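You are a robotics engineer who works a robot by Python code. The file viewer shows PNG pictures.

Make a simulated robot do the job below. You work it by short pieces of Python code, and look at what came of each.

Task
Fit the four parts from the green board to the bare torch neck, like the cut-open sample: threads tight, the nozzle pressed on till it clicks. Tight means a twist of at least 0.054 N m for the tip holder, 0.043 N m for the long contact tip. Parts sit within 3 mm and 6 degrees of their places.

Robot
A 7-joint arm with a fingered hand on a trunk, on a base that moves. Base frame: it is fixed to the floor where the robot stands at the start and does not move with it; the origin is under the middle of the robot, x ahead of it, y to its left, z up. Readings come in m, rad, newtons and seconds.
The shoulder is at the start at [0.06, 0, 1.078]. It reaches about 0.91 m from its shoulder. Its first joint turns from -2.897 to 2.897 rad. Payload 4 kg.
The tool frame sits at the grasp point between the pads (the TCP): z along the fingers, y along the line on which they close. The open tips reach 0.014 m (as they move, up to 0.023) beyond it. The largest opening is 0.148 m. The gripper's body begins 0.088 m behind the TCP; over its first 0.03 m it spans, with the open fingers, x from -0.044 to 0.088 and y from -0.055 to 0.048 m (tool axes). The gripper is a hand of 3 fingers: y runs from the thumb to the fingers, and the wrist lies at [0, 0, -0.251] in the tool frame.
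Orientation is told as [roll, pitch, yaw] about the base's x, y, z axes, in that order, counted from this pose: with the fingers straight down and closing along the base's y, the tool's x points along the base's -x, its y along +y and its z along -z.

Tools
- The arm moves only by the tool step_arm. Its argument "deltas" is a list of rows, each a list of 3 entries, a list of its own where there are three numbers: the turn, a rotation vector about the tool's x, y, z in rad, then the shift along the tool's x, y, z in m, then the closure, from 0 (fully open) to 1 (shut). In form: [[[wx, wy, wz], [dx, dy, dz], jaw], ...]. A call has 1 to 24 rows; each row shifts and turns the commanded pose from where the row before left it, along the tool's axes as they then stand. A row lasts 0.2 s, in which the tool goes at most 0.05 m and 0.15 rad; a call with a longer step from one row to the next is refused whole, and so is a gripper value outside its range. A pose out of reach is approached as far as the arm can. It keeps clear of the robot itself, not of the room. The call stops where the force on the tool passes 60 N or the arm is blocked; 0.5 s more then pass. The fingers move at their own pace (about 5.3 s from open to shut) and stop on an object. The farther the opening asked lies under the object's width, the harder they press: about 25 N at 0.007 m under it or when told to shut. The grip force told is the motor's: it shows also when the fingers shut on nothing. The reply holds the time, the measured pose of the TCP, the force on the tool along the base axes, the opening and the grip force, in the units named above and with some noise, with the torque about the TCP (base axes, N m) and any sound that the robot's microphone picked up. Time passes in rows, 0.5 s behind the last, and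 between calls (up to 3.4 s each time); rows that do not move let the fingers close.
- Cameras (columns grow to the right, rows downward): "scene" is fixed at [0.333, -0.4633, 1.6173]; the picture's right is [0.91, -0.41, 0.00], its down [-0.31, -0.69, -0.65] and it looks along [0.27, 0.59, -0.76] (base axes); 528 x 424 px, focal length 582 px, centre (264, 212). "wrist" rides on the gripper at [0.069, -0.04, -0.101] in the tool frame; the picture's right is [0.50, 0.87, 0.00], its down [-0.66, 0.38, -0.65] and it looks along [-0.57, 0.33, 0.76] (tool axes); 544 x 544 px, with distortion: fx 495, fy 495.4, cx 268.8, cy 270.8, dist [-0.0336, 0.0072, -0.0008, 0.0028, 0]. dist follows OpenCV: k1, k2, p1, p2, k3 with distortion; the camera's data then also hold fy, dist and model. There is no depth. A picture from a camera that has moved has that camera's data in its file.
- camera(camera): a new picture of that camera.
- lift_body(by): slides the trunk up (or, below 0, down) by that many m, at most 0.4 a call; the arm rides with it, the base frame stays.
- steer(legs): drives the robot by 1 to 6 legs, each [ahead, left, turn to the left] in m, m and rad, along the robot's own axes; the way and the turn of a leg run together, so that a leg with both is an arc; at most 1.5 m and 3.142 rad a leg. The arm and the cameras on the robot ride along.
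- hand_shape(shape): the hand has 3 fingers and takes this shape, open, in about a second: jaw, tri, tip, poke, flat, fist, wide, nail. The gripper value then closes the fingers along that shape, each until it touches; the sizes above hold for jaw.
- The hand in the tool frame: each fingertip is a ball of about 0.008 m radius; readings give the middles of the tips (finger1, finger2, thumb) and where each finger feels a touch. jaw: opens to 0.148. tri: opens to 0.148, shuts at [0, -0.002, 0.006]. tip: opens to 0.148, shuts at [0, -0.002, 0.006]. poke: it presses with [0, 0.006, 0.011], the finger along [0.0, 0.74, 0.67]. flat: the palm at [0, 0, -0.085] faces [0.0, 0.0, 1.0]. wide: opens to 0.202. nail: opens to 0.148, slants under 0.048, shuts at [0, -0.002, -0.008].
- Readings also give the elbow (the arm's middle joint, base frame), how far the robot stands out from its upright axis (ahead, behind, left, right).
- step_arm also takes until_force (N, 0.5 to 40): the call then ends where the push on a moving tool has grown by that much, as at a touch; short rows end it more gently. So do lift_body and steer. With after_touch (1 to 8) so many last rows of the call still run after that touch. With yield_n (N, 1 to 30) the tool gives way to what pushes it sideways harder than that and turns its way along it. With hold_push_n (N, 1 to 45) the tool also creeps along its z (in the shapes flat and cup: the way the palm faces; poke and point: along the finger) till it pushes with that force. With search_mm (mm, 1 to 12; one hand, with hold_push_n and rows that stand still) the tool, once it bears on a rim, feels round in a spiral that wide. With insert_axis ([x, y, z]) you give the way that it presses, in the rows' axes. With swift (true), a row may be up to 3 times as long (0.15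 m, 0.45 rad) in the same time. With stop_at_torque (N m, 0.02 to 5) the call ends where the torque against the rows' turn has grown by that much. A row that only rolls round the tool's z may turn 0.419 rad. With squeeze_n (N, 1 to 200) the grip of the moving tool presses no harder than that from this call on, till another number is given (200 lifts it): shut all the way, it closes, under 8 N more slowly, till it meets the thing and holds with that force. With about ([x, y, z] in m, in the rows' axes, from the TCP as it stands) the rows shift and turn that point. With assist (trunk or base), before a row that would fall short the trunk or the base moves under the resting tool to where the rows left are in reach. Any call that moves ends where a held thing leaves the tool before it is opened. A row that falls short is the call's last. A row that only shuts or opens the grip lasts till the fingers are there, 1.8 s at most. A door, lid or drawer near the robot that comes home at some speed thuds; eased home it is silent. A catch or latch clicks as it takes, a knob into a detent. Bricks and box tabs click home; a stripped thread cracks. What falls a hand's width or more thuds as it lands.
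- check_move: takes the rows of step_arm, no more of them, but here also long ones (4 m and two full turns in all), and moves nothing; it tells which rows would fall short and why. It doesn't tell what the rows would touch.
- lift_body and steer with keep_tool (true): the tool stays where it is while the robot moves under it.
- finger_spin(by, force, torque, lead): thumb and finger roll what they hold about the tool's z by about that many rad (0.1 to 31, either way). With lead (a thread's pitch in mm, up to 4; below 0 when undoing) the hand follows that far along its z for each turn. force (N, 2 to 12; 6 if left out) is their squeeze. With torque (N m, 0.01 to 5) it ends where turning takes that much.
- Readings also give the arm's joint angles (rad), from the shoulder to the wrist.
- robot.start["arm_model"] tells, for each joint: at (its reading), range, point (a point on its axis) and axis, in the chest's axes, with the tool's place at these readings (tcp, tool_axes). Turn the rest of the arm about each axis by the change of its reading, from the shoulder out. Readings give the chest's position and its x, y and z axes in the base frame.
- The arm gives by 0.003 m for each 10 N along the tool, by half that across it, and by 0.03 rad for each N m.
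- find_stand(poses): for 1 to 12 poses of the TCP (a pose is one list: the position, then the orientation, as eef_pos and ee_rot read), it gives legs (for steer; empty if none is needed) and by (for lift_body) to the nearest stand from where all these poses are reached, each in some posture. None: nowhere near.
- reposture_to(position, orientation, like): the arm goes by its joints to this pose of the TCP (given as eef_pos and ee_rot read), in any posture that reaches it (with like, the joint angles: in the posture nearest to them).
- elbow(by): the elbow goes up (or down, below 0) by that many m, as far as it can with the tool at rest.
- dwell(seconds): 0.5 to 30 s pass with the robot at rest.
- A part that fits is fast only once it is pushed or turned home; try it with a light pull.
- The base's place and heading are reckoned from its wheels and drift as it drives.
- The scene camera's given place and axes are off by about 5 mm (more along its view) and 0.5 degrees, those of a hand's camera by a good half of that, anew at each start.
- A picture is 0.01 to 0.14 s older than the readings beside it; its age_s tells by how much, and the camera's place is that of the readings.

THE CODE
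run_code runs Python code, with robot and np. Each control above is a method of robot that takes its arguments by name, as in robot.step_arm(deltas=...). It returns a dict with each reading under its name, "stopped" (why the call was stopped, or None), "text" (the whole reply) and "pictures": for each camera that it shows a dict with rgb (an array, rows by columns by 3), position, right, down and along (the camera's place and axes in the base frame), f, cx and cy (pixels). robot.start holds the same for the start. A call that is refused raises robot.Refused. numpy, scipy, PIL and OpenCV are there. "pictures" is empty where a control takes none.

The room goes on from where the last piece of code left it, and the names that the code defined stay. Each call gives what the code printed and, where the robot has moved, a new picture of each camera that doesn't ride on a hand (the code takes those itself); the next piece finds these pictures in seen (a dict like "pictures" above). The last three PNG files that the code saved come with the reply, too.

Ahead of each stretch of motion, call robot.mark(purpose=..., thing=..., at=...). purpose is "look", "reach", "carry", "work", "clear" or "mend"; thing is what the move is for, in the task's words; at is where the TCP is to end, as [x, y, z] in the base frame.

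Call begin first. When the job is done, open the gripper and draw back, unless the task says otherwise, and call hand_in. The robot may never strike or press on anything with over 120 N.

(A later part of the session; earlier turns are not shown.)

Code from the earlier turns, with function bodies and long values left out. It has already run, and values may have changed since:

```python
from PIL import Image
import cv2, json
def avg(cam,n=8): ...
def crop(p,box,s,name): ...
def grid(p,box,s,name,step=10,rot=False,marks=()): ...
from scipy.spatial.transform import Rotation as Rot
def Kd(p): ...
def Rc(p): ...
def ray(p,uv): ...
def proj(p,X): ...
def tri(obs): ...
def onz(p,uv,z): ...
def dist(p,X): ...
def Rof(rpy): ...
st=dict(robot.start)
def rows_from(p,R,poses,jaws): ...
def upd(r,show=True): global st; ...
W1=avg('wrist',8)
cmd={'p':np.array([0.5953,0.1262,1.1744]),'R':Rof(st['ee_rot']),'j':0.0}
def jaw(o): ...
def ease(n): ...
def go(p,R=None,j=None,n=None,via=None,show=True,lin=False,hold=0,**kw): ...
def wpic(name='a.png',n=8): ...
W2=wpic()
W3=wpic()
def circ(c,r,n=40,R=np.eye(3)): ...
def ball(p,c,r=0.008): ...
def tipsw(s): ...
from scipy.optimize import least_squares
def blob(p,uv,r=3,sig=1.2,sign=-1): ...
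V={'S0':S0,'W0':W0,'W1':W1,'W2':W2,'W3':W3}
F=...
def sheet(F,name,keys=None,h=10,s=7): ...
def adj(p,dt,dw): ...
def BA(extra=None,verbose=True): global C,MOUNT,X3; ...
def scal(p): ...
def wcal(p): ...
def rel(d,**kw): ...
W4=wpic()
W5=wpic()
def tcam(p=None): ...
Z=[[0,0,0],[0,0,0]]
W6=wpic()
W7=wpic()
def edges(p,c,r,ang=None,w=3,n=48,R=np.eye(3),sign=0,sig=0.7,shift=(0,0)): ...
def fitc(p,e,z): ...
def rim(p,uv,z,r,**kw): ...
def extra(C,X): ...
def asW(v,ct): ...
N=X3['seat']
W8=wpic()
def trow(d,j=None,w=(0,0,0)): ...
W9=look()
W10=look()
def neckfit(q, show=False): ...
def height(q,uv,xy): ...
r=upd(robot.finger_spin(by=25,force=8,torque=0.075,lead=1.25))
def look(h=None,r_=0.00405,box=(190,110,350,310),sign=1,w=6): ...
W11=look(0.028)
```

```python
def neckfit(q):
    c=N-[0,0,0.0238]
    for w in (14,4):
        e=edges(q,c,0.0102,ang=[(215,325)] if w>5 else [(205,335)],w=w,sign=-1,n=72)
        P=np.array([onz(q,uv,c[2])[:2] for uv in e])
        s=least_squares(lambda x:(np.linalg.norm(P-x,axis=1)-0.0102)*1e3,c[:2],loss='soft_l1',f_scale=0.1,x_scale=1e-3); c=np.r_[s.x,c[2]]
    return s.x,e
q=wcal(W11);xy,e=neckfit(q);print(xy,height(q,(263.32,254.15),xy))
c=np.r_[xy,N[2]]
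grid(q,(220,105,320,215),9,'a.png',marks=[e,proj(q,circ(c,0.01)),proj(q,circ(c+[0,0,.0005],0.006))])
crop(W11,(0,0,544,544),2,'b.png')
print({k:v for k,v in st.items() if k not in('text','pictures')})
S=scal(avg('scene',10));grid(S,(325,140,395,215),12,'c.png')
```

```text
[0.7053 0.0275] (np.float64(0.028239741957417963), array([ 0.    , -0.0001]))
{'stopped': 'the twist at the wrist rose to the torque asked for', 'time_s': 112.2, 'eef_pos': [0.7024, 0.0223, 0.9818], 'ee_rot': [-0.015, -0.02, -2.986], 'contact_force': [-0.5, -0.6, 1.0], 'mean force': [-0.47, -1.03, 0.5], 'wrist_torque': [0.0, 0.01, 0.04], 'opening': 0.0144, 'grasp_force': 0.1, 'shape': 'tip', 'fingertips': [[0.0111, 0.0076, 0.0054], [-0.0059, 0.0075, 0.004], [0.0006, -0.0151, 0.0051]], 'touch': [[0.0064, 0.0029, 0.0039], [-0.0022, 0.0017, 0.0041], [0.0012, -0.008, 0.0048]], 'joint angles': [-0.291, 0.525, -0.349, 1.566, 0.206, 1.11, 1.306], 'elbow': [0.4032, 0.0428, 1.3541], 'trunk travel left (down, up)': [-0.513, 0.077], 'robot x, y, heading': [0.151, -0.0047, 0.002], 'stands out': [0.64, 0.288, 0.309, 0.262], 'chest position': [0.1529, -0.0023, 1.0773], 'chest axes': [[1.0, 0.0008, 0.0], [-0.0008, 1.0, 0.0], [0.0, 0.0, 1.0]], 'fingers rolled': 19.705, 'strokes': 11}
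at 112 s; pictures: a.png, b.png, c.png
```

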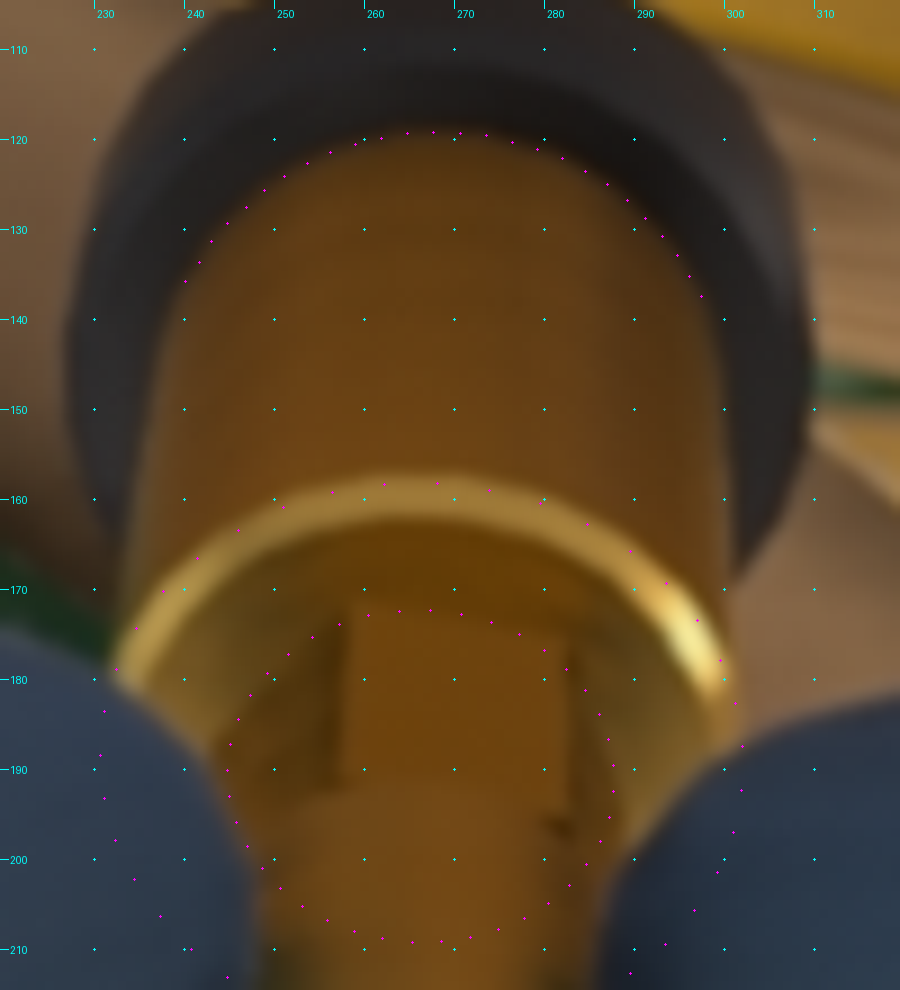

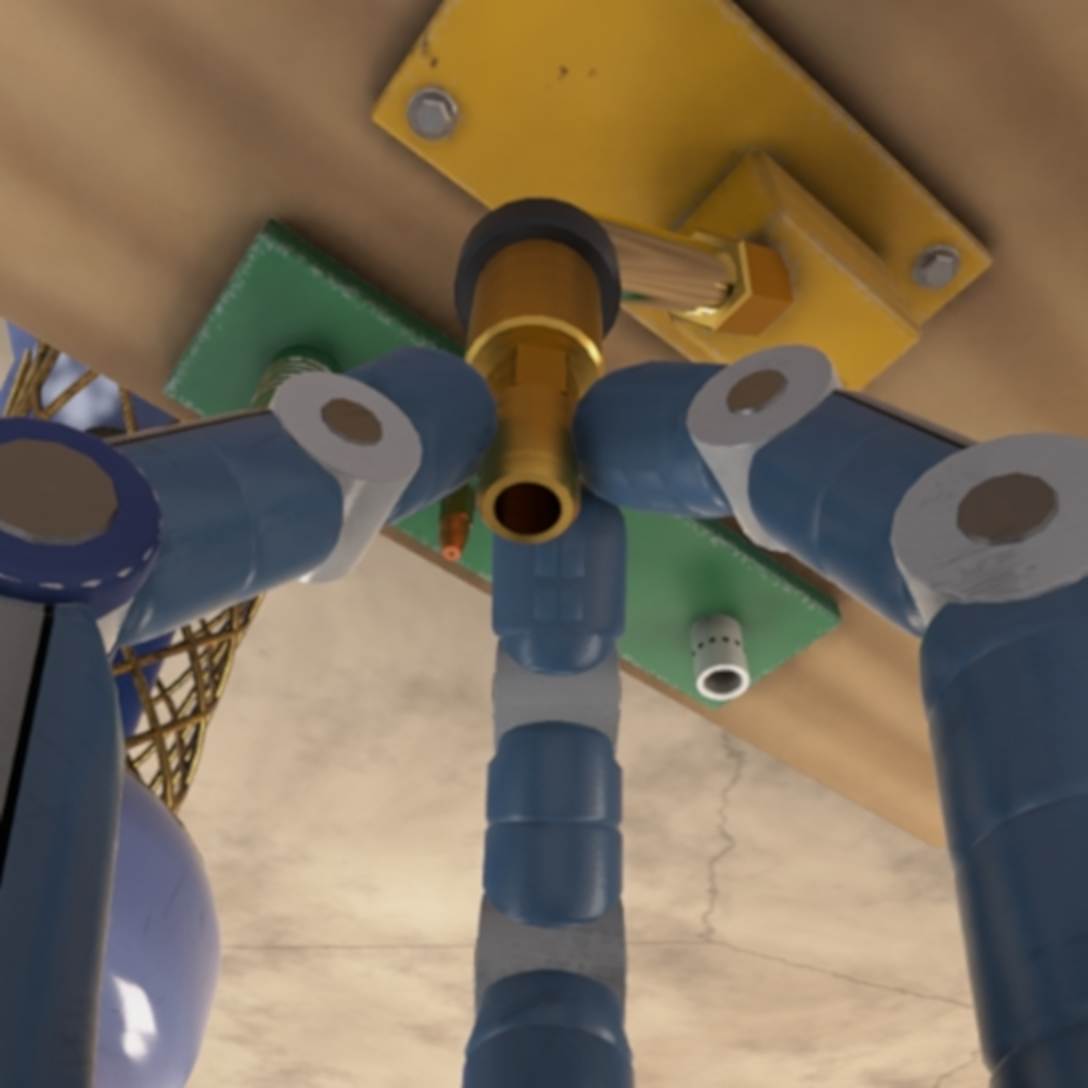

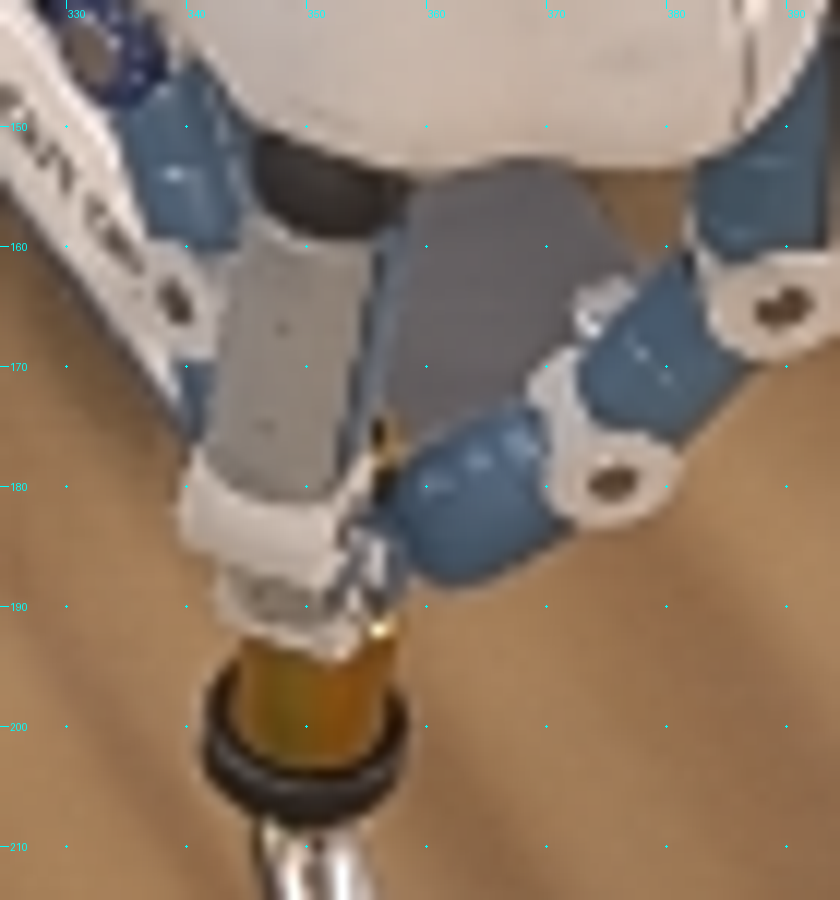

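```python
V.update(W10=W10,W11=W11)
G={}
for k in ('B','C','b1','b3','tip','dif'):
    G[k]={v:tuple(proj(wcal(V[v]),X3[k])[0]) for v in ('W10','W11')}
print(G)
sheet(G,'a.png',h=16,s=7)
```

```text
{'B': {'W10': (np.float64(281.4588124531918), np.float64(42.534154932206775)), 'W11': (np.float64(285.0660589221733), np.float64(40.61246685778954))}, 'C': {'W10': (np.float64(295.2904974492602), np.float64(40.88881552534528)), 'W11': (np.float64(299.1740705084216), np.float64(41.55134277661827))}, 'b1': {'W10': (np.float64(221.9223147361578), np.float64(75.99067765276016)), 'W11': (np.float64(219.1856676113468), np.float64(63.44526166770896))}, 'b3': {'W10': (np.float64(421.75795886541107), np.float64(181.4616068683239)), 'W11': (np.float64(398.70860819437695), np.float64(202.20337429807807))}, 'tip': {'W10': (np.float64(262.75730237593893), np.float64(283.04296498265535)), 'W11': (np.float64(228.19139805134392), np.float64(280.03490254007176))}, 'dif': {'W10': (np.float64(408.45553304597325), np.float64(328.21391585100105)), 'W11': (np.float64(363.1013454680088), np.float64(343.6058279656206))}}
at 112 s; pictures: a.png
```

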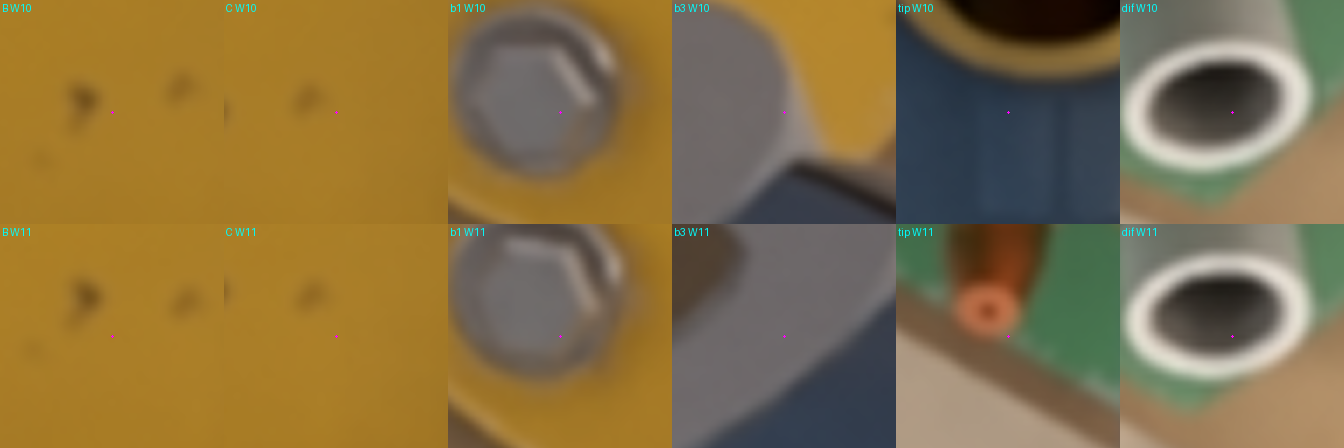

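```python
off={'B':[(-3.8,-1.6),(-3.4,-5.5)],'C':[(-3.8,-1.6),(-3.3,-5.7)],'b1':[(-4.9,-1.6),(-4.8,-5.2)],'dif':[(-2.2,-1.2),(-2.0,-3.0)],'tip':[None,(-2.9,-3.6)]}
for k,os in off.items():
    for v,o in zip(('W10','W11'),os):
        if o is None: continue
        uv=np.array(G[k][v])+o
        F[k][v]=blob(V[v],uv,1.5,1.5) if k in 'BC' else tuple(uv)
F['b4']['W11']=(468.6,133.6)
for v in('W10','W11'):
    q=wcal(V[v]);xy,e=neckfit(q);F['seat'][v]=tuple(proj(q,np.r_[xy,N[2]])[0])
del F['b4']['W11']
BA(verbose=['hold','seat','stud','B','b1','dif','tip','noz','stip'])
```

```text
cost 17.34443005651185 mount [-0.0001  0.0001  0.0034  0.0033  0.0058  0.    ] [0.0004 0.0005 0.001  0.0014 0.002  0.0022]
S0 [-0.001  -0.0027  0.0014] [-0.0062  0.0013 -0.0022]
W0 [ 0.0002 -0.001   0.0003] [ 0.     -0.0005 -0.0003]
W1 [ 0.0001 -0.0005 -0.0003] [-0.0015 -0.0004 -0.0007]
W2 [ 0.0001 -0.0003 -0.0002] [-0.0002  0.0006  0.0001]
W3 [0.0001 0.0008 0.0003] [ 0.0004 -0.      0.0004]
W4 [-0.0003  0.0004 -0.0001] [0.0001 0.0001 0.0002]
W5 [-0.0004 -0.0003 -0.0004] [-0.0002  0.0003 -0.    ]
W7 [0.0003 0.0004 0.0003] [0.001  0.0003 0.0002]
W10 [ 0.0005  0.0001 -0.0002] [ 0.0001 -0.0008 -0.    ]
W11 [-0.0005 -0.0005  0.0001] [-0.0007  0.0001  0.0004]
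B [0.706  0.0224 0.8093] [0.0004 0.0004 0.001 ] {'W0': [-0.1, 0.1], 'W1': [-0.1, -0.0], 'W2': [-0.1, -0.0], 'W3': [-0.1, 0.0], 'S0': [-0.2, 0.3], 'W7': [0.0, 0.0], 'W10': [-0.1, -0.1], 'W11': [-0.1, 0.1]}
b1 [0.6757 0.0427 0.8122] [0.0004 0.0004 0.0011] {'S0': [-0.3, 0.0], 'W0': [-0.0, -0.3], 'W1': [0.3, 0.2], 'W2': [0.6, -0.0], 'W3': [0.2, 0.1], 'W10': [0.4, 0.1], 'W11': [0.5, -0.1]}
tip [ 0.5863 -0.033   0.853 ] [0.0004 0.0004 0.001 ] {'S0': [0.1, -0.0], 'W0': [0.0, -0.1], 'W2': [0.0, 0.0], 'W11': [0.0, 0.0]}
hold [ 0.5873 -0.093   0.841 ] [0.0006 0.0005 0.0012] {'S0': [-0.0, -0.0], 'W2': [-0.1, -0.0], 'W3': [0.0, 0.0], 'W4': [0.0, -0.0], 'W5': [-0.0, -0.0]}
dif [ 0.5879 -0.1531  0.8383] [0.0006 0.0006 0.0011] {'S0': [-0.1, 0.2], 'W3': [0.0, 0.0], 'W10': [-0.1, 0.1], 'W11': [0.1, -0.0]}
noz [0.5855 0.0268 0.8967] [0.0008 0.0005 0.0015] {'S0': [-0.0, 0.0], 'W0': [-0.0, 0.0]}
stud [0.7037 0.0257 0.9689] [0.0005 0.0004 0.0011] {'W1': [0.4, -0.5], 'W7': [-0.4, 0.2], 'W2': [0.4, 0.1]}
stip [0.8329 0.1881 1.0185] [0.0024 0.0012 0.002 ] {'S0': [0.0, 0.2], 'W0': [0.2, 0.3], 'W1': [-0.1, -0.2]}
seat [0.7037 0.0258 0.9599] [0.0004 0.0004 0.0009] {'S0': [-0.0, -0.1], 'W1': [0.1, 0.1], 'W7': [0.0, 0.0], 'W2': [-0.3, -0.1], 'W10': [-0.0, 0.0], 'W11': [-0.1, 0.0]}
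at 112 s; pictures: none, as the robot has not moved
```

```python
N=X3['seat'].copy()
def sync(): cmd.update(p=np.array(st['eef_pos']),R=Rof(st['ee_rot']))
sync(); cmd['j']=jaw(0.02)
robot.mark(purpose='work',thing='tip holder',at=[0.7037,0.0258,0.984])
go([0.7037,0.0258,0.984],R=Rof([0,0,-2.8]),j=jaw(0.02),n=3,hold=1)
W12=look(0.028)
```

```text
time_s: 113.5
eef_pos: [0.7047, 0.0248, 0.9846]
ee_rot: [-0.001, -0.005, -2.799]
contact_force: [-1.4, -3.0, -1.0]
wrist_torque: [0.0, 0.01, -0.02]
opening: 0.0205
grasp_force: 0.1
shape: tip
fingertips: [[0.0113, 0.0084, 0.0039], [-0.0103, 0.0074, 0.0033], [0.0004, -0.0153, 0.004]]
touch: [-, [-0.0042, 0.0028, 0.003], -]
joint angles: [-0.281, 0.511, -0.314, 1.574, 0.171, 1.089, 1.154]
elbow: [0.3997, 0.0453, 1.3541]
joints allow a turn about the tool's z of: [2.443, -5.061]
trunk travel left (down, up): [-0.513, 0.077]
robot x, y, heading: [0.151, -0.0048, 0.002]
stands out: [0.628, 0.288, 0.309, 0.262]
chest position: [0.1529, -0.0026, 1.0773]
chest axes: [[1.0, 0.0006, 0.0], [-0.0006, 1.0, 0.0002], [0.0, -0.0002, 1.0]]
cam-tcp [0.0495 0.0617 0.1004] cam-cmd [0.0505 0.0607 0.101 ]
neck [0.7034 0.0258]
(array([0.7028, 0.0254, 0.9879]), np.float64(0.004066266189874544), array([269.1544, 259.309 ]), np.float64(0.014619986882268184)) height (np.float64(0.02873900441142152), array([-0.0002,  0.0001]))
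at 114 s; pictures: scene, a.png
```

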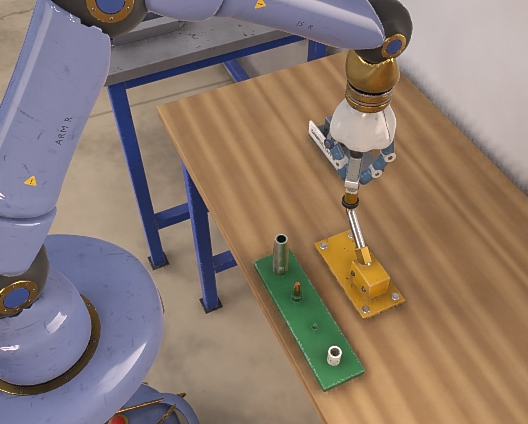

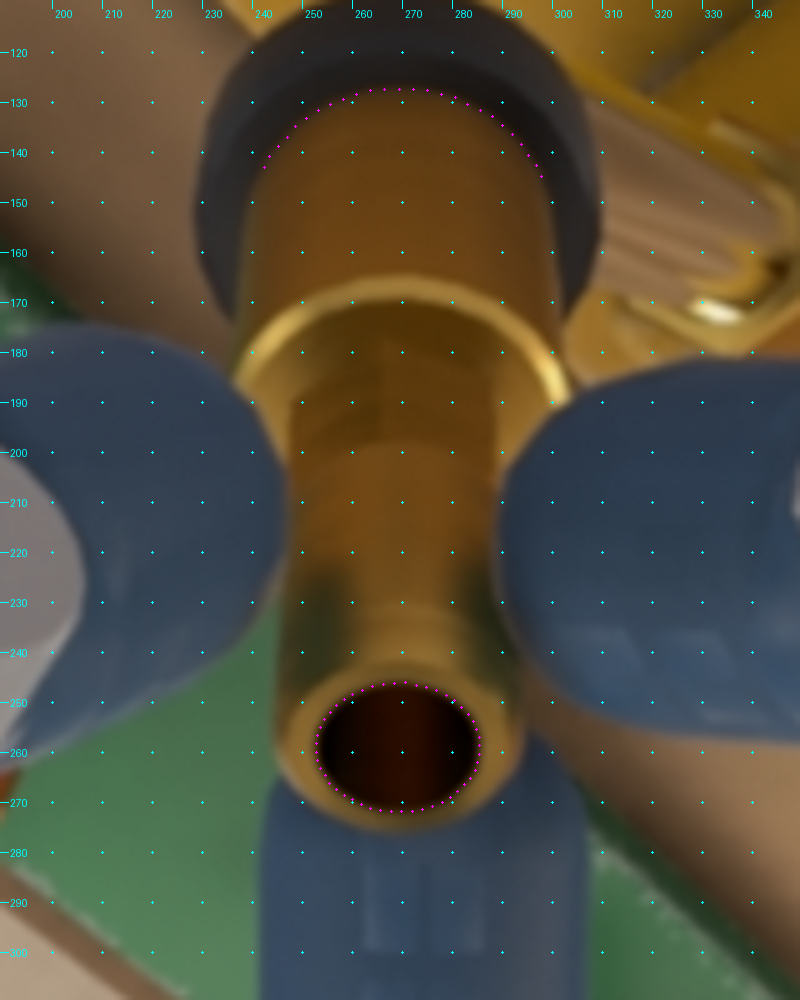

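```python
upd(robot.step_arm(deltas=[Z+[1.0]]*3,squeeze_n=12)); cmd['j']=1.0
Wa=avg('wrist',6)
r=upd(robot.step_arm(deltas=[[[0,0,0.03],[0,0,0],1.0]]*24,stop_at_torque=0.075))
W13=look(0.0285)
def hexpic(Ws,name):
    ims=[]
    for W in Ws:
        a=W['rgb'][160:215,238:300].astype(float); a=np.clip((a-25)*2.3,0,255).astype(np.uint8); ims.append(cv2.resize(a,None,fx=7,fy=7,interpolation=cv2.INTER_CUBIC))
    Image.fromarray(np.hstack(ims)).save(name)
hexpic([W12,Wa,W13],'b.png')
```

```text
time_s: 114.9
eef_pos: [0.7047, 0.0274, 0.9838]
ee_rot: [-0.001, -0.005, -2.801]
contact_force: [0.4, 1.1, 0.0]
mean force: [0.2, 0.29, 0.56]
wrist_torque: [0.0, 0.0, -0.03]
opening: 0.0101
grasp_force: 7.9
shape: tip
fingertips: [[0.0111, 0.0067, 0.0059], [-0.0127, 0.0063, 0.006], [0.0003, -0.01, 0.005]]
touch: [[0.005, 0.0039, 0.0062], [-0.0074, 0.0036, 0.0045], [-0.0003, -0.0045, 0.0052]]
joint angles: [-0.281, 0.511, -0.314, 1.574, 0.173, 1.087, 1.155]
elbow: [0.4018, 0.0424, 1.3545]
joints allow a turn about the tool's z of: [2.443, -5.061]
trunk travel left (down, up): [-0.513, 0.077]
robot x, y, heading: [0.151, -0.0047, 0.002]
stands out: [0.629, 0.288, 0.31, 0.262]
chest position: [0.1531, -0.0021, 1.0773]
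chest axes: [[1.0, 0.0007, -0.0002], [-0.0007, 1.0, -0.0002], [0.0002, 0.0002, 1.0]]
time_s: 120.1
eef_pos: [0.7058, 0.0257, 0.9839]
ee_rot: [0.004, 0.0, 2.864]
contact_force: [3.0, 1.7, -0.1]
wrist_torque: [0.03, 0.01, 0.1]
opening: 0.0089
grasp_force: 12.6
shape: tip
fingertips: [[0.0104, 0.0033, 0.0053], [-0.0121, 0.0066, 0.0052], [0.0003, -0.01, 0.005]]
touch: [[0.0044, 0.0017, 0.0057], [-0.0085, 0.0042, 0.0047], [-0.001, -0.005, 0.0049]]
joint angles: [-0.374, 0.529, -0.443, 1.574, 0.244, 1.091, 1.719]
elbow: [0.4016, 0.0569, 1.3529]
joints allow a turn about the tool's z of: [1.92, -5.585]
trunk travel left (down, up): [-0.513, 0.077]
robot x, y, heading: [0.151, -0.0047, 0.002]
stands out: [0.658, 0.288, 0.31, 0.262]
chest position: [0.1533, -0.0021, 1.0773]
chest axes: [[1.0, 0.0006, -0.0005], [-0.0006, 1.0, -0.0003], [0.0005, 0.0003, 1.0]]
stopped in row 22: the torque grew by the amount asked; the commanded pose is now the measured one
cam-tcp [0.0766 0.0206 0.1005] cam-cmd [0.0787 0.0205 0.1004]
neck [0.7038 0.0259]
(array([0.7038, 0.0258, 0.9884]), np.float64(0.004033113722754625), array([269.783 , 267.1888]), np.float64(0.013233751404014178)) height (np.float64(0.028519347243709192), array([ 0., -0.]))
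at 120 s; pictures: scene, a.png, b.png
```

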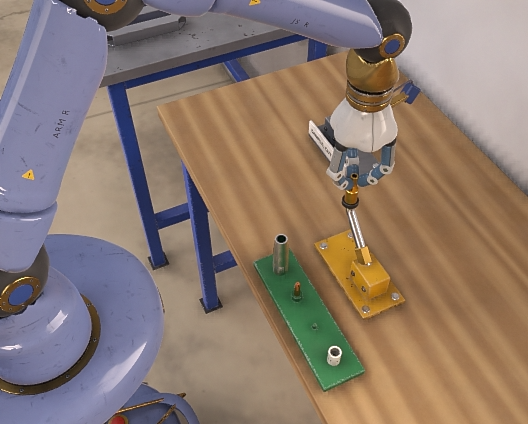

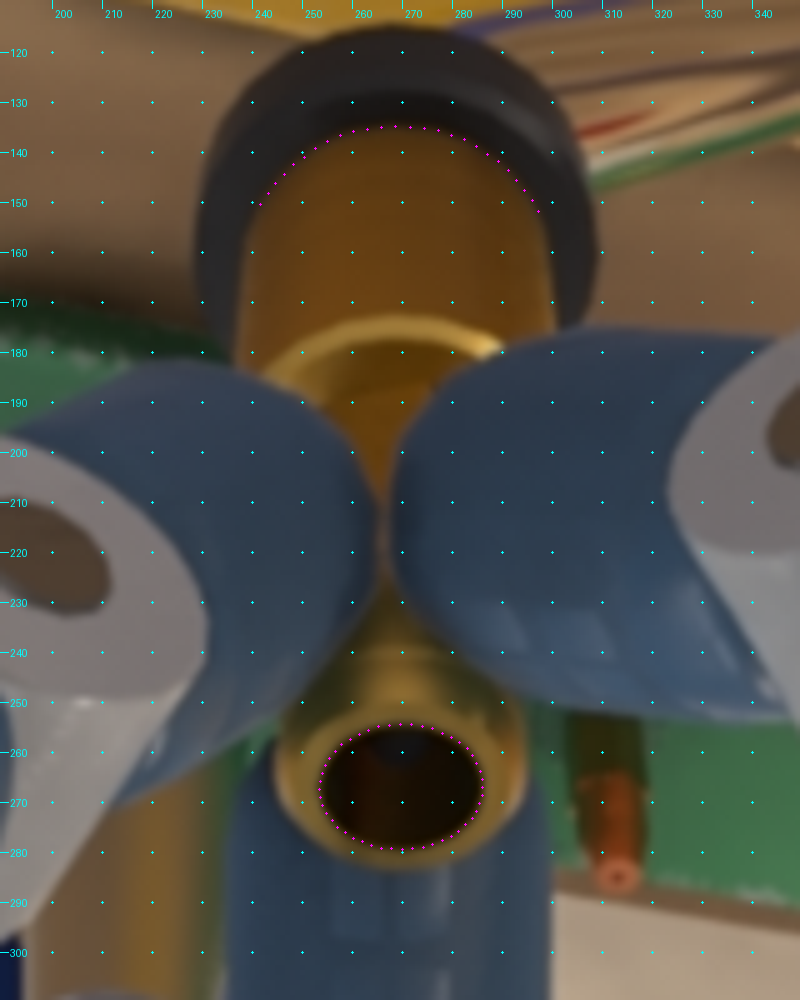

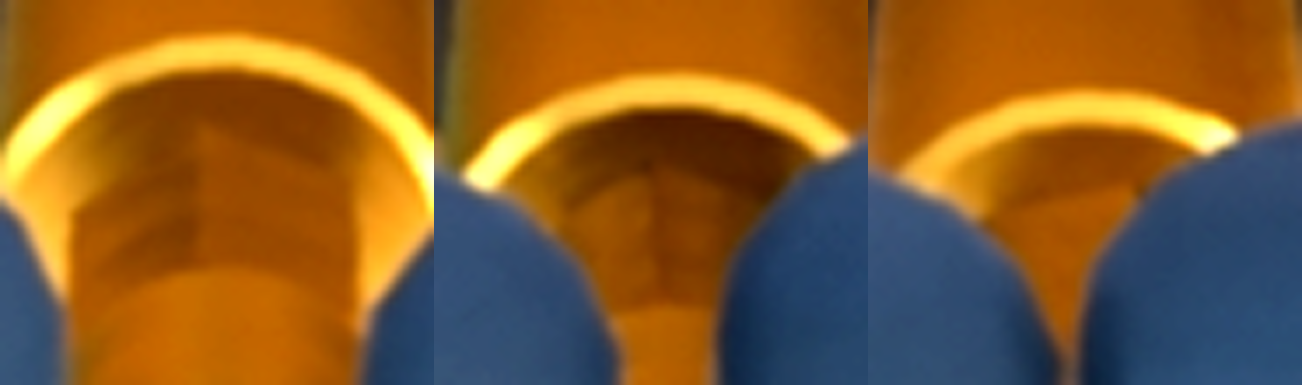

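```python
sync()
robot.mark(purpose='clear',thing='tip holder',at=[0.704,0.026,1.02])
cmd['j']=jaw(0.04)
upd(robot.step_arm(deltas=[Z+[cmd['j']]]),False); print(st['fingertips'],st.get('touch'),st['opening'])
robot.mark(purpose='reach',thing='gas diffuser',at=[0.5879,-0.1531,0.836])
p=cmd['p']
go([0.5879,-0.1531,0.868],R=Rof([0,0,-1.75]),n=19,via=[p+[0,0,0.06],p+[0,0,0.09],[0.5879,-0.1531,1.05],[0.5879,-0.1531,0.93]],hold=1)
W14=wpic();q=wcal(W14);D=X3['dif']
o=rim(q,proj(q,D)[0],D[2],0.0102,sign=-1,w=8);o=rim(q,o[2],D[2],o[1],sign=-1,w=3);print(o[:4])
grid(q,(190,90,350,290),5,'b.png',marks=[o[4]])
```

```text
[[0.0247, 0.0125, 0.0056], [-0.0244, 0.0146, 0.0059], [0.0004, -0.028, 0.0057]] None 0.0415
time_s: 125.7
eef_pos: [0.5884, -0.1512, 0.868]
ee_rot: [0.0, 0.003, -1.755]
contact_force: [-0.1, -0.7, -0.5]
wrist_torque: [-0.01, 0.03, 0.0]
opening: 0.0415
grasp_force: 0.1
shape: tip
fingertips: [[0.0255, 0.0133, 0.006], [-0.0244, 0.0146, 0.0059], [0.0004, -0.028, 0.0057]]
joint angles: [0.216, 0.483, -0.197, 2.046, 0.157, 0.628, -0.337]
elbow: [0.3968, -0.0491, 1.3602]
joints allow a turn about the tool's z of: [4.189, -3.665]
trunk travel left (down, up): [-0.513, 0.077]
robot x, y, heading: [0.151, -0.0047, 0.002]
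stands out: [0.493, 0.288, 0.309, 0.262]
chest position: [0.1531, -0.0023, 1.0773]
chest axes: [[1.0, 0.0007, -0.0002], [-0.0007, 1.0, 0.0], [0.0002, 0.0, 1.0]]
cam-tcp [-0.029   0.0734  0.1   ] cam-cmd [-0.0285  0.0753  0.1   ]
(array([ 0.5867, -0.154 ,  0.8383]), np.float64(0.00957810922906984), array([266.785 , 194.1081]), np.float64(0.03658258312474582))
at 126 s; pictures: scene, a.png, b.png
```

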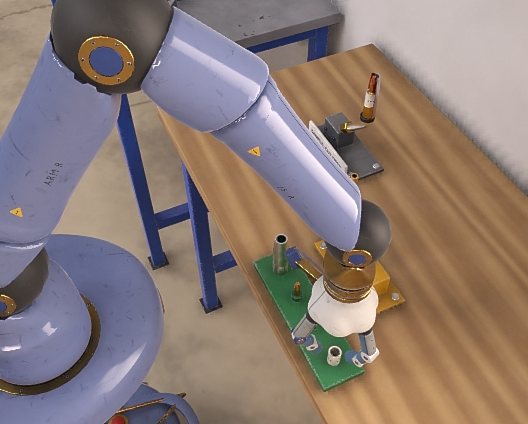

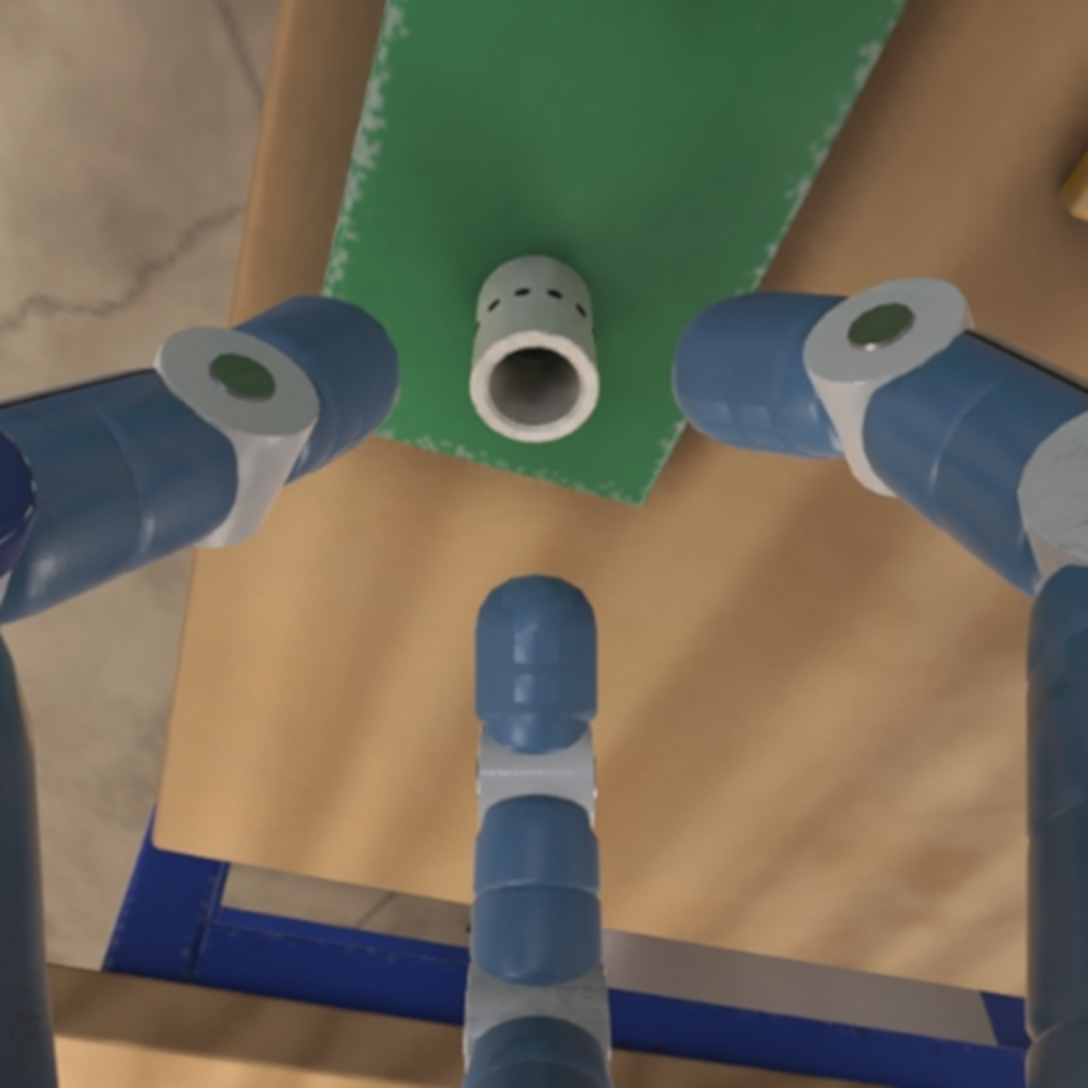

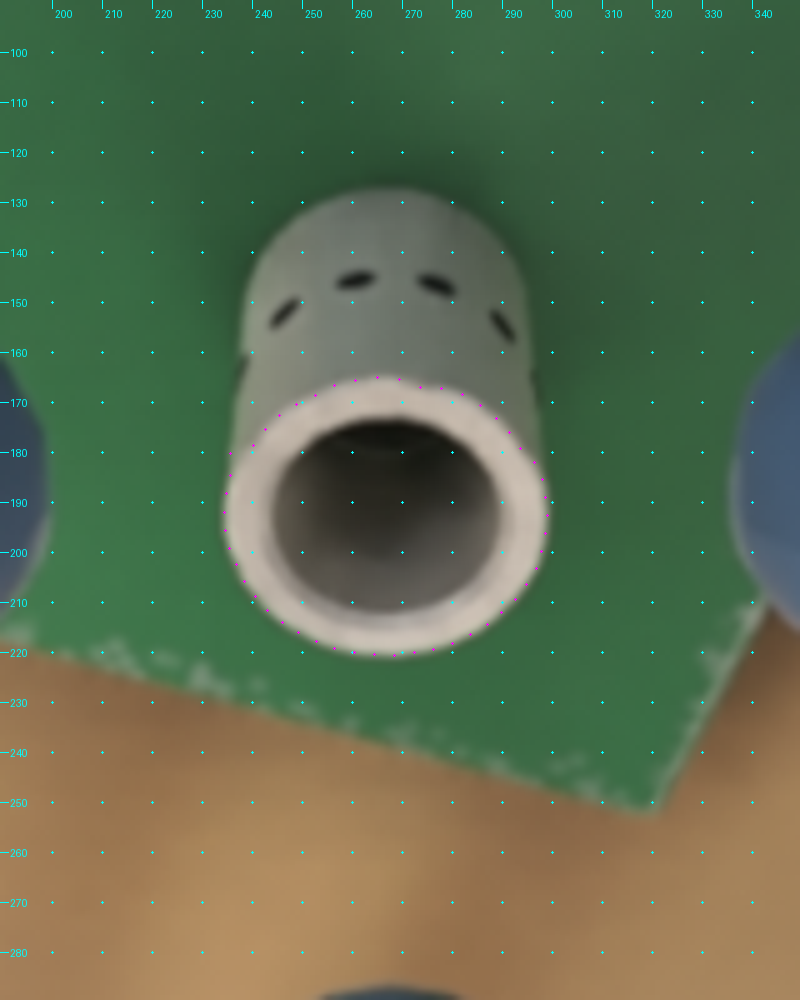

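```python
def offs(uv,z):
    o,v=ray(tcam(),uv);R=Rof(st['ee_rot']);o=R@o;v=R@v;return o+v*((z-st['eef_pos'][2])-o[2])/v[2]
d=offs(o[2],D[2]);print(d)
d[2]=0.836-st['eef_pos'][2]
rel(d,n=5,via=[cmd['p']+[d[0],d[1],-0.01]],j=jaw(0.034),hold=1,squeeze_n=7)
W15=wpic();q=wcal(W15)
o=rim(q,proj(q,D)[0],D[2],0.0096,sign=-1,w=8);o=rim(q,o[2],D[2],o[1],sign=-1,w=3);print(o[:4],offs(o[2],D[2]))
grid(q,(170,130,370,330),5,'a.png',marks=[o[4]])
```

```text
[ 0.0009 -0.002  -0.0297]
time_s: 127.1
eef_pos: [0.5879, -0.1543, 0.8358]
ee_rot: [0.0, 0.003, -1.755]
contact_force: [0.0, 0.2, 0.6]
wrist_torque: [0.03, -0.02, -0.01]
opening: 0.0341
grasp_force: 0.1
shape: tip
fingertips: [[0.0219, 0.013, 0.0055], [-0.0221, 0.0126, 0.0063], [-0.0003, -0.0246, 0.0052]]
joint angles: [0.241, 0.564, -0.175, 2.049, 0.182, 0.545, -0.361]
elbow: [0.4127, -0.0569, 1.3417]
joints allow a turn about the tool's z of: [4.189, -3.665]
trunk travel left (down, up): [-0.513, 0.077]
robot x, y, heading: [0.151, -0.0047, 0.002]
stands out: [0.493, 0.288, 0.309, 0.262]
chest position: [0.153, -0.0023, 1.0773]
chest axes: [[1.0, 0.0007, -0.0001], [-0.0007, 1.0, 0.0], [0.0001, 0.0, 1.0]]
cam-tcp [-0.0271  0.0765  0.1004] cam-cmd [-0.028   0.0773  0.1002]
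(array([ 0.5886, -0.1536,  0.8383]), np.float64(0.009718425074844397), array([269.7563, 260.7251]), np.float64(0.038468780955368785)) [ 0.0014 -0.0014  0.0025]
at 127 s; pictures: scene, a.png
```

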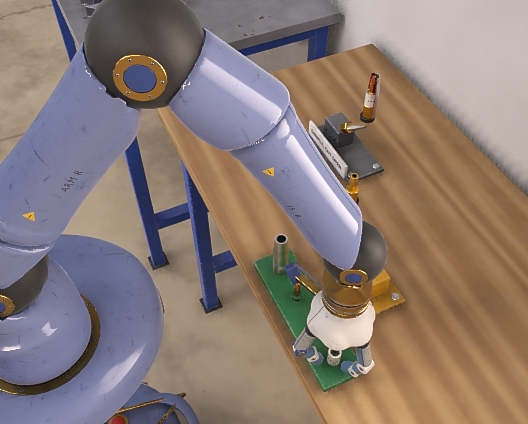

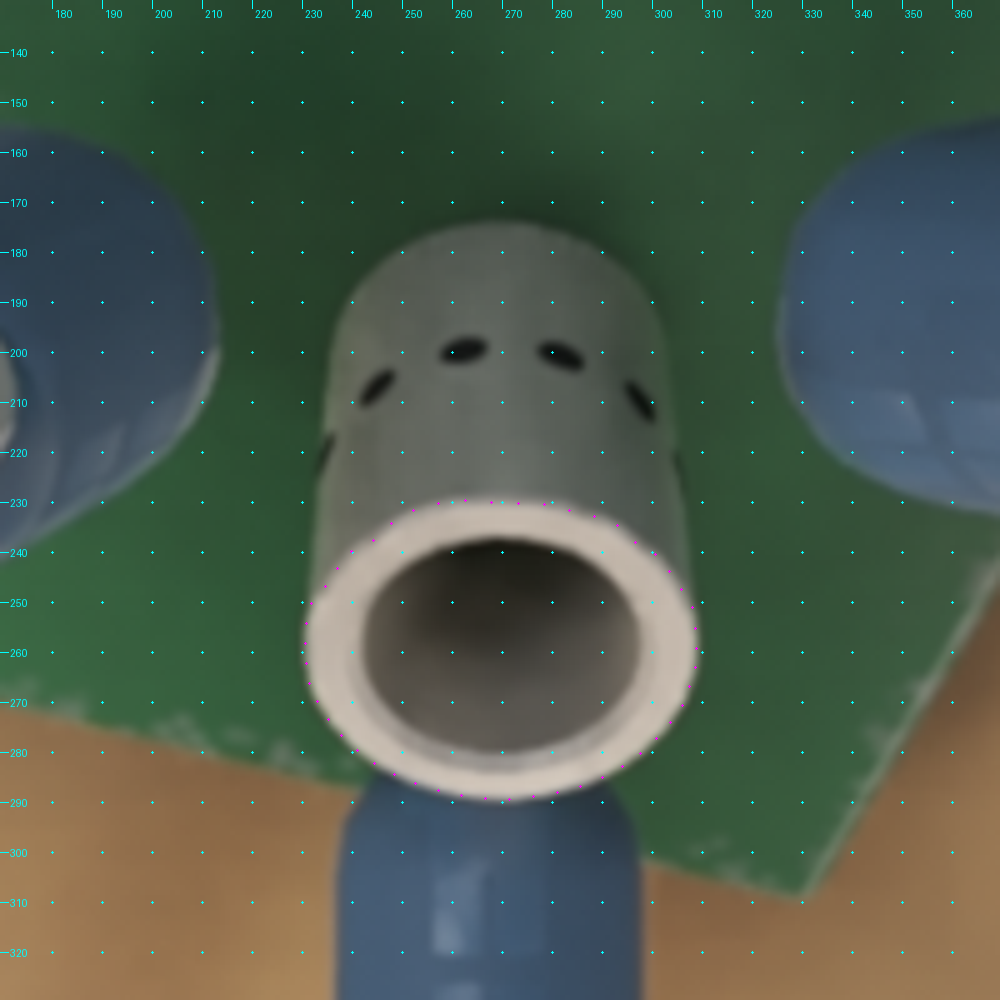

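```python
Ws=[W1,W2,W3,W4,W5,W6,W7,W8,W9,W10,W12,W13,W14,W15]
ct=np.array([Rof(W['st']['ee_rot']).T@(W['position']-W['st']['eef_pos']) for W in Ws]);CAMT=ct.mean(0);print(CAMT,ct.std(0))
RCT=Rot.from_matrix([Rof(W['st']['ee_rot']).T@Rc(W) for W in Ws]).mean().as_matrix();print(RCT.T, offs(o[2],D[2]))
upd(robot.step_arm(deltas=[Z+[1.0]]*2,squeeze_n=7)); cmd['j']=1.0
W16=avg('wrist',6);grid(W16,(170,130,370,330),5,'b.png')
if st['opening']>0.012 and st['grasp_force']>4:
    robot.mark(purpose='carry',thing='gas diffuser',at=[0.7037,0.0258,0.984])
    p=cmd['p']
    go([0.7037,0.0258,1.024],n=16,via=[p+[0,0,0.07],p+[0,0,0.19],[0.69,0.005,1.07]],hold=1)
    W17=wpic();q=wcal(W17)
    grid(q,(190,70,350,300),4.5,'c.png')
```

```text
[ 0.0687 -0.0401 -0.101 ] [0.001  0.001  0.0006]
[[ 0.5002  0.8659 -0.0001]
 [-0.6552  0.3784 -0.6539]
 [-0.5661  0.3272  0.7566]] [ 0.0011 -0.0016  0.0025]
time_s: 128.7
eef_pos: [0.5879, -0.1543, 0.8359]
ee_rot: [0.0, 0.003, -1.755]
contact_force: [-0.5, 0.1, -0.3]
mean force: [0.1, -0.1, 0.33]
wrist_torque: [-0.03, -0.02, -0.02]
opening: 0.0159
grasp_force: 6.9
shape: tip
fingertips: [[0.013, 0.0064, 0.0063], [-0.0133, 0.0068, 0.0051], [0.0004, -0.0156, 0.0057]]
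touch: [[0.0089, 0.0041, 0.0063], [-0.0079, 0.0057, 0.0041], [0.0006, -0.0082, 0.0048]]
joint angles: [0.241, 0.562, -0.175, 2.049, 0.182, 0.545, -0.361]
elbow: [0.4164, -0.0573, 1.3441]
joints allow a turn about the tool's z of: [4.189, -3.665]
trunk travel left (down, up): [-0.513, 0.077]
robot x, y, heading: [0.151, -0.0047, 0.002]
stands out: [0.493, 0.288, 0.309, 0.262]
chest position: [0.153, -0.0023, 1.0773]
chest axes: [[1.0, 0.0007, -0.0001], [-0.0007, 1.0, 0.0], [0.0001, 0.0, 1.0]]
time_s: 132.2
eef_pos: [0.702, 0.0264, 1.0246]
ee_rot: [-0.002, 0.001, -1.757]
contact_force: [-0.8, 0.8, -0.2]
wrist_torque: [-0.01, 0.0, 0.03]
opening: 0.0176
grasp_force: 7.1
shape: tip
fingertips: [[0.0131, 0.0065, 0.0048], [-0.0127, 0.0078, 0.0052], [0.0003, -0.0153, 0.0042]]
touch: [[0.0087, 0.0039, 0.0053], [-0.0086, 0.0048, 0.0048], [0.0004, -0.0098, 0.0045]]
joint angles: [-0.138, 0.447, -0.117, 1.524, 0.056, 1.176, 0.197]
elbow: [0.3895, 0.018, 1.3651]
joints allow a turn about the tool's z of: [3.491, -4.014]
trunk travel left (down, up): [-0.513, 0.077]
robot x, y, heading: [0.151, -0.0047, 0.002]
stands out: [0.599, 0.288, 0.309, 0.262]
chest position: [0.153, -0.0023, 1.0773]
chest axes: [[1.0, 0.0007, -0.0001], [-0.0007, 1.0, 0.0], [0.0001, 0.0, 1.0]]
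cam-tcp [-0.0274  0.0744  0.1015] cam-cmd [-0.0291  0.075   0.1021]
at 132 s; pictures: scene, b.png, a.png, c.png
```

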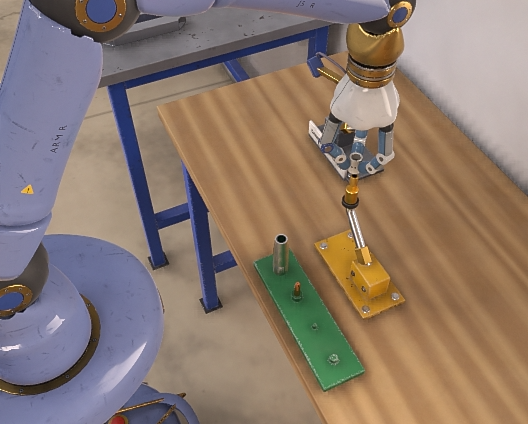

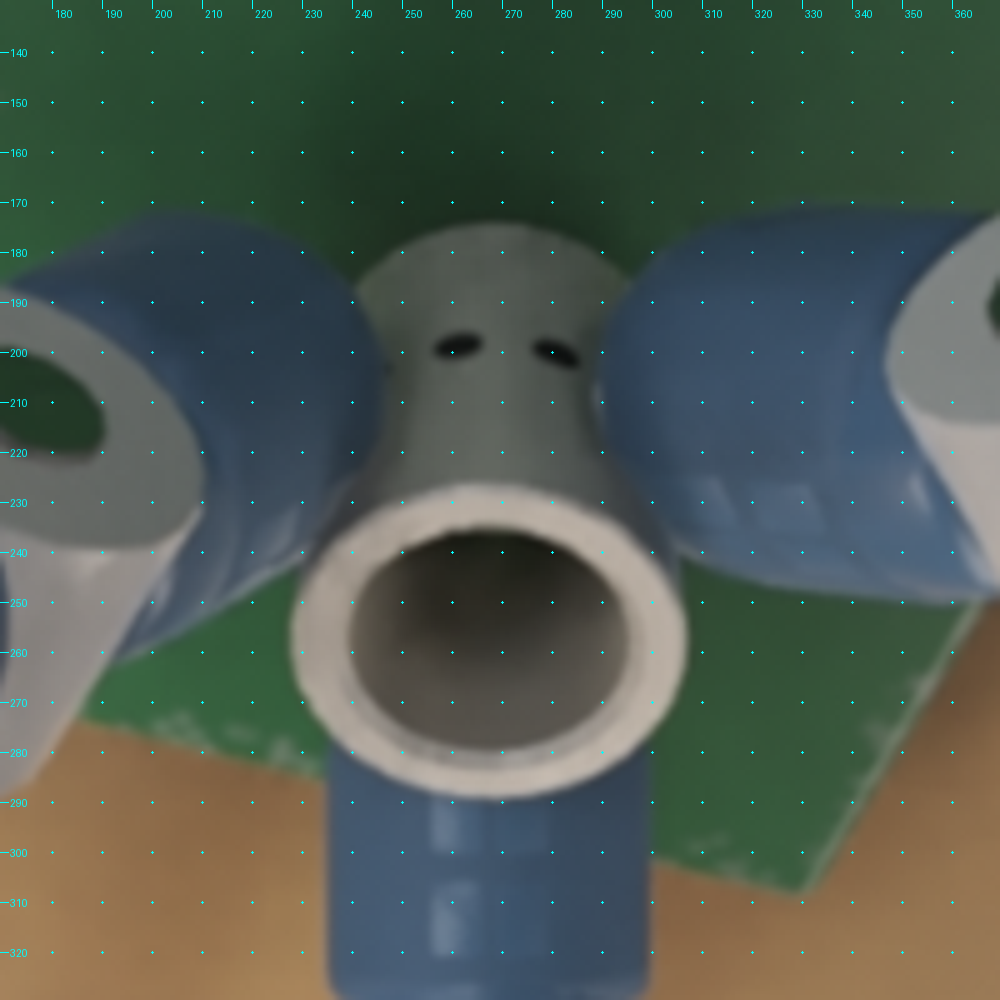

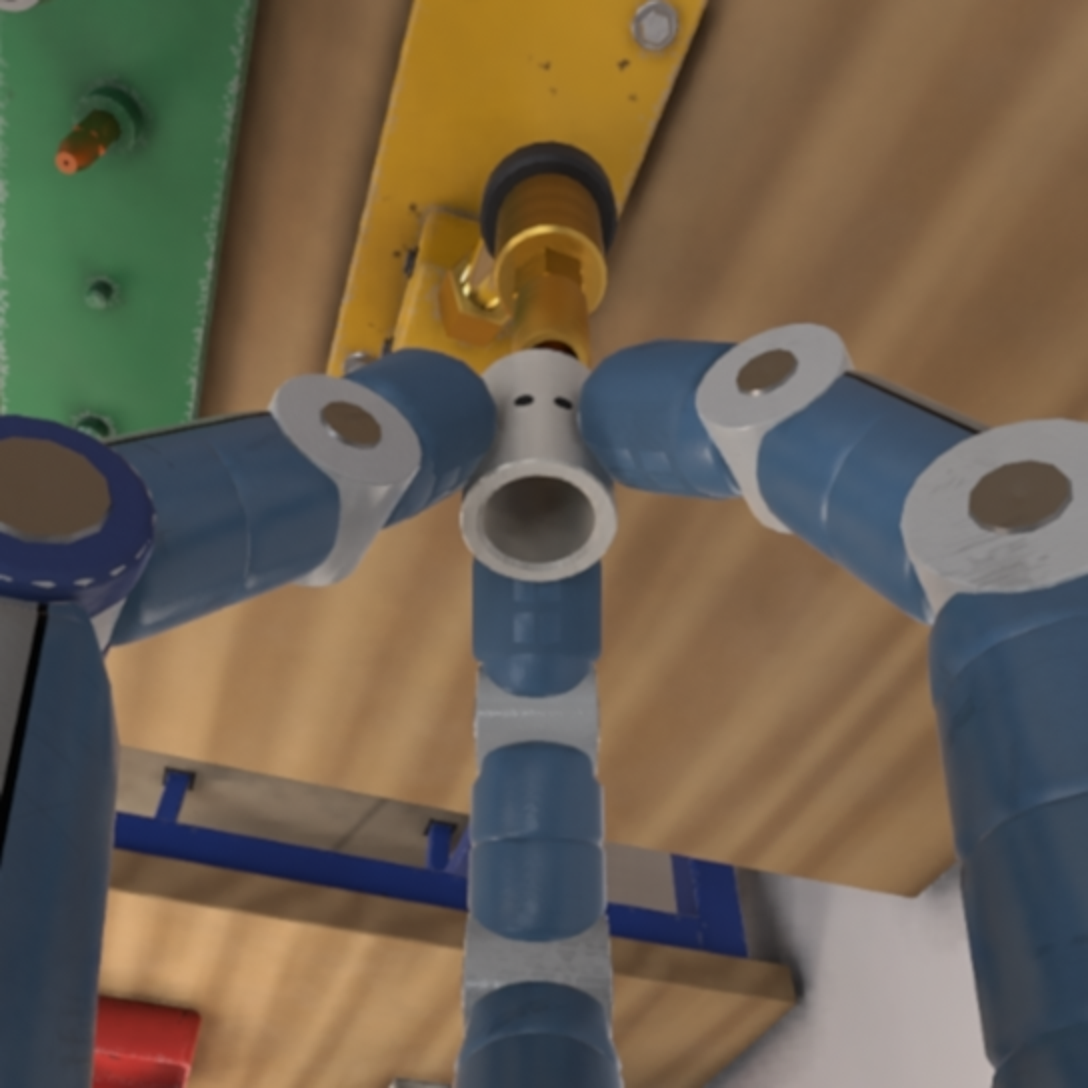

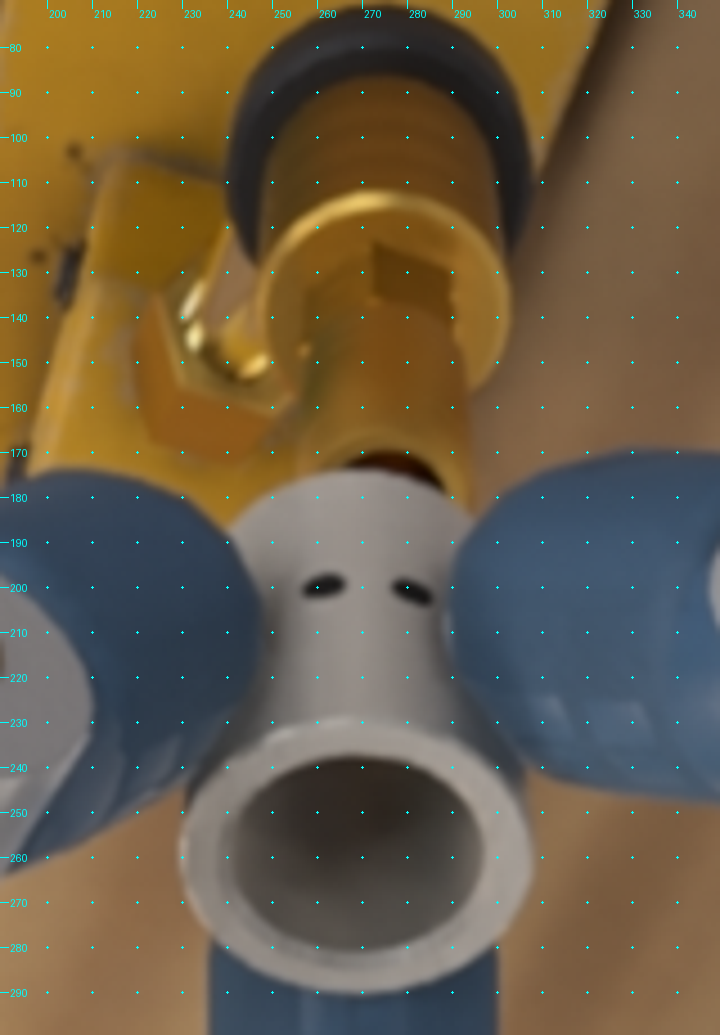

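```python
def arcfit(q,c,r,ang=[(225,315)],ws=(8,3),sign=-1):
    c=np.array(c,float)
    for w in ws:
        e=edges(q,c,r,ang=ang,w=w,sign=sign,n=72)
        P=np.array([onz(q,uv,c[2])[:2] for uv in e])
        s=least_squares(lambda x:(np.linalg.norm(P-x,axis=1)-r)*1e3,c[:2],loss='soft_l1',f_scale=0.1,x_scale=1e-3); c=np.r_[s.x,c[2]]
    return c,e
q=wcal(W15);top=o[0]
for L in (0.024,0.025,0.026): print(L,arcfit(q,top-[0,0,L],0.0097)[0]-top)
q=wcal(W17);dz=q['position'][2]-wcal(W15)['position'][2]
xy,e=neckfit(q)
t_,e1=arcfit(q,onz(q,(269,261),D[2]+dz),0.0097,ang=None,ws=(3,2));b_,e2=arcfit(q,t_-[0,0,.025],0.0097,ws=(3,2))
print(xy,t_,b_)
grid(q,(190,70,350,300),4.5,'a.png',marks=[e,e1,e2])
S=scal(avg('scene',10));grid(S,(330,140,380,210),14,'b.png',step=5,marks=[proj(S,circ(t_,.0097)),proj(S,circ(b_,.0097))])
```

```text
0.024 [-0.0004  0.001  -0.024 ]
0.025 [-0.0002  0.0005 -0.025 ]
0.026 [-0.    -0.    -0.026]
[0.7046 0.0253] [0.7022 0.0247 1.0282] [0.702  0.0255 1.0032]
at 132 s; pictures: a.png, b.png
```

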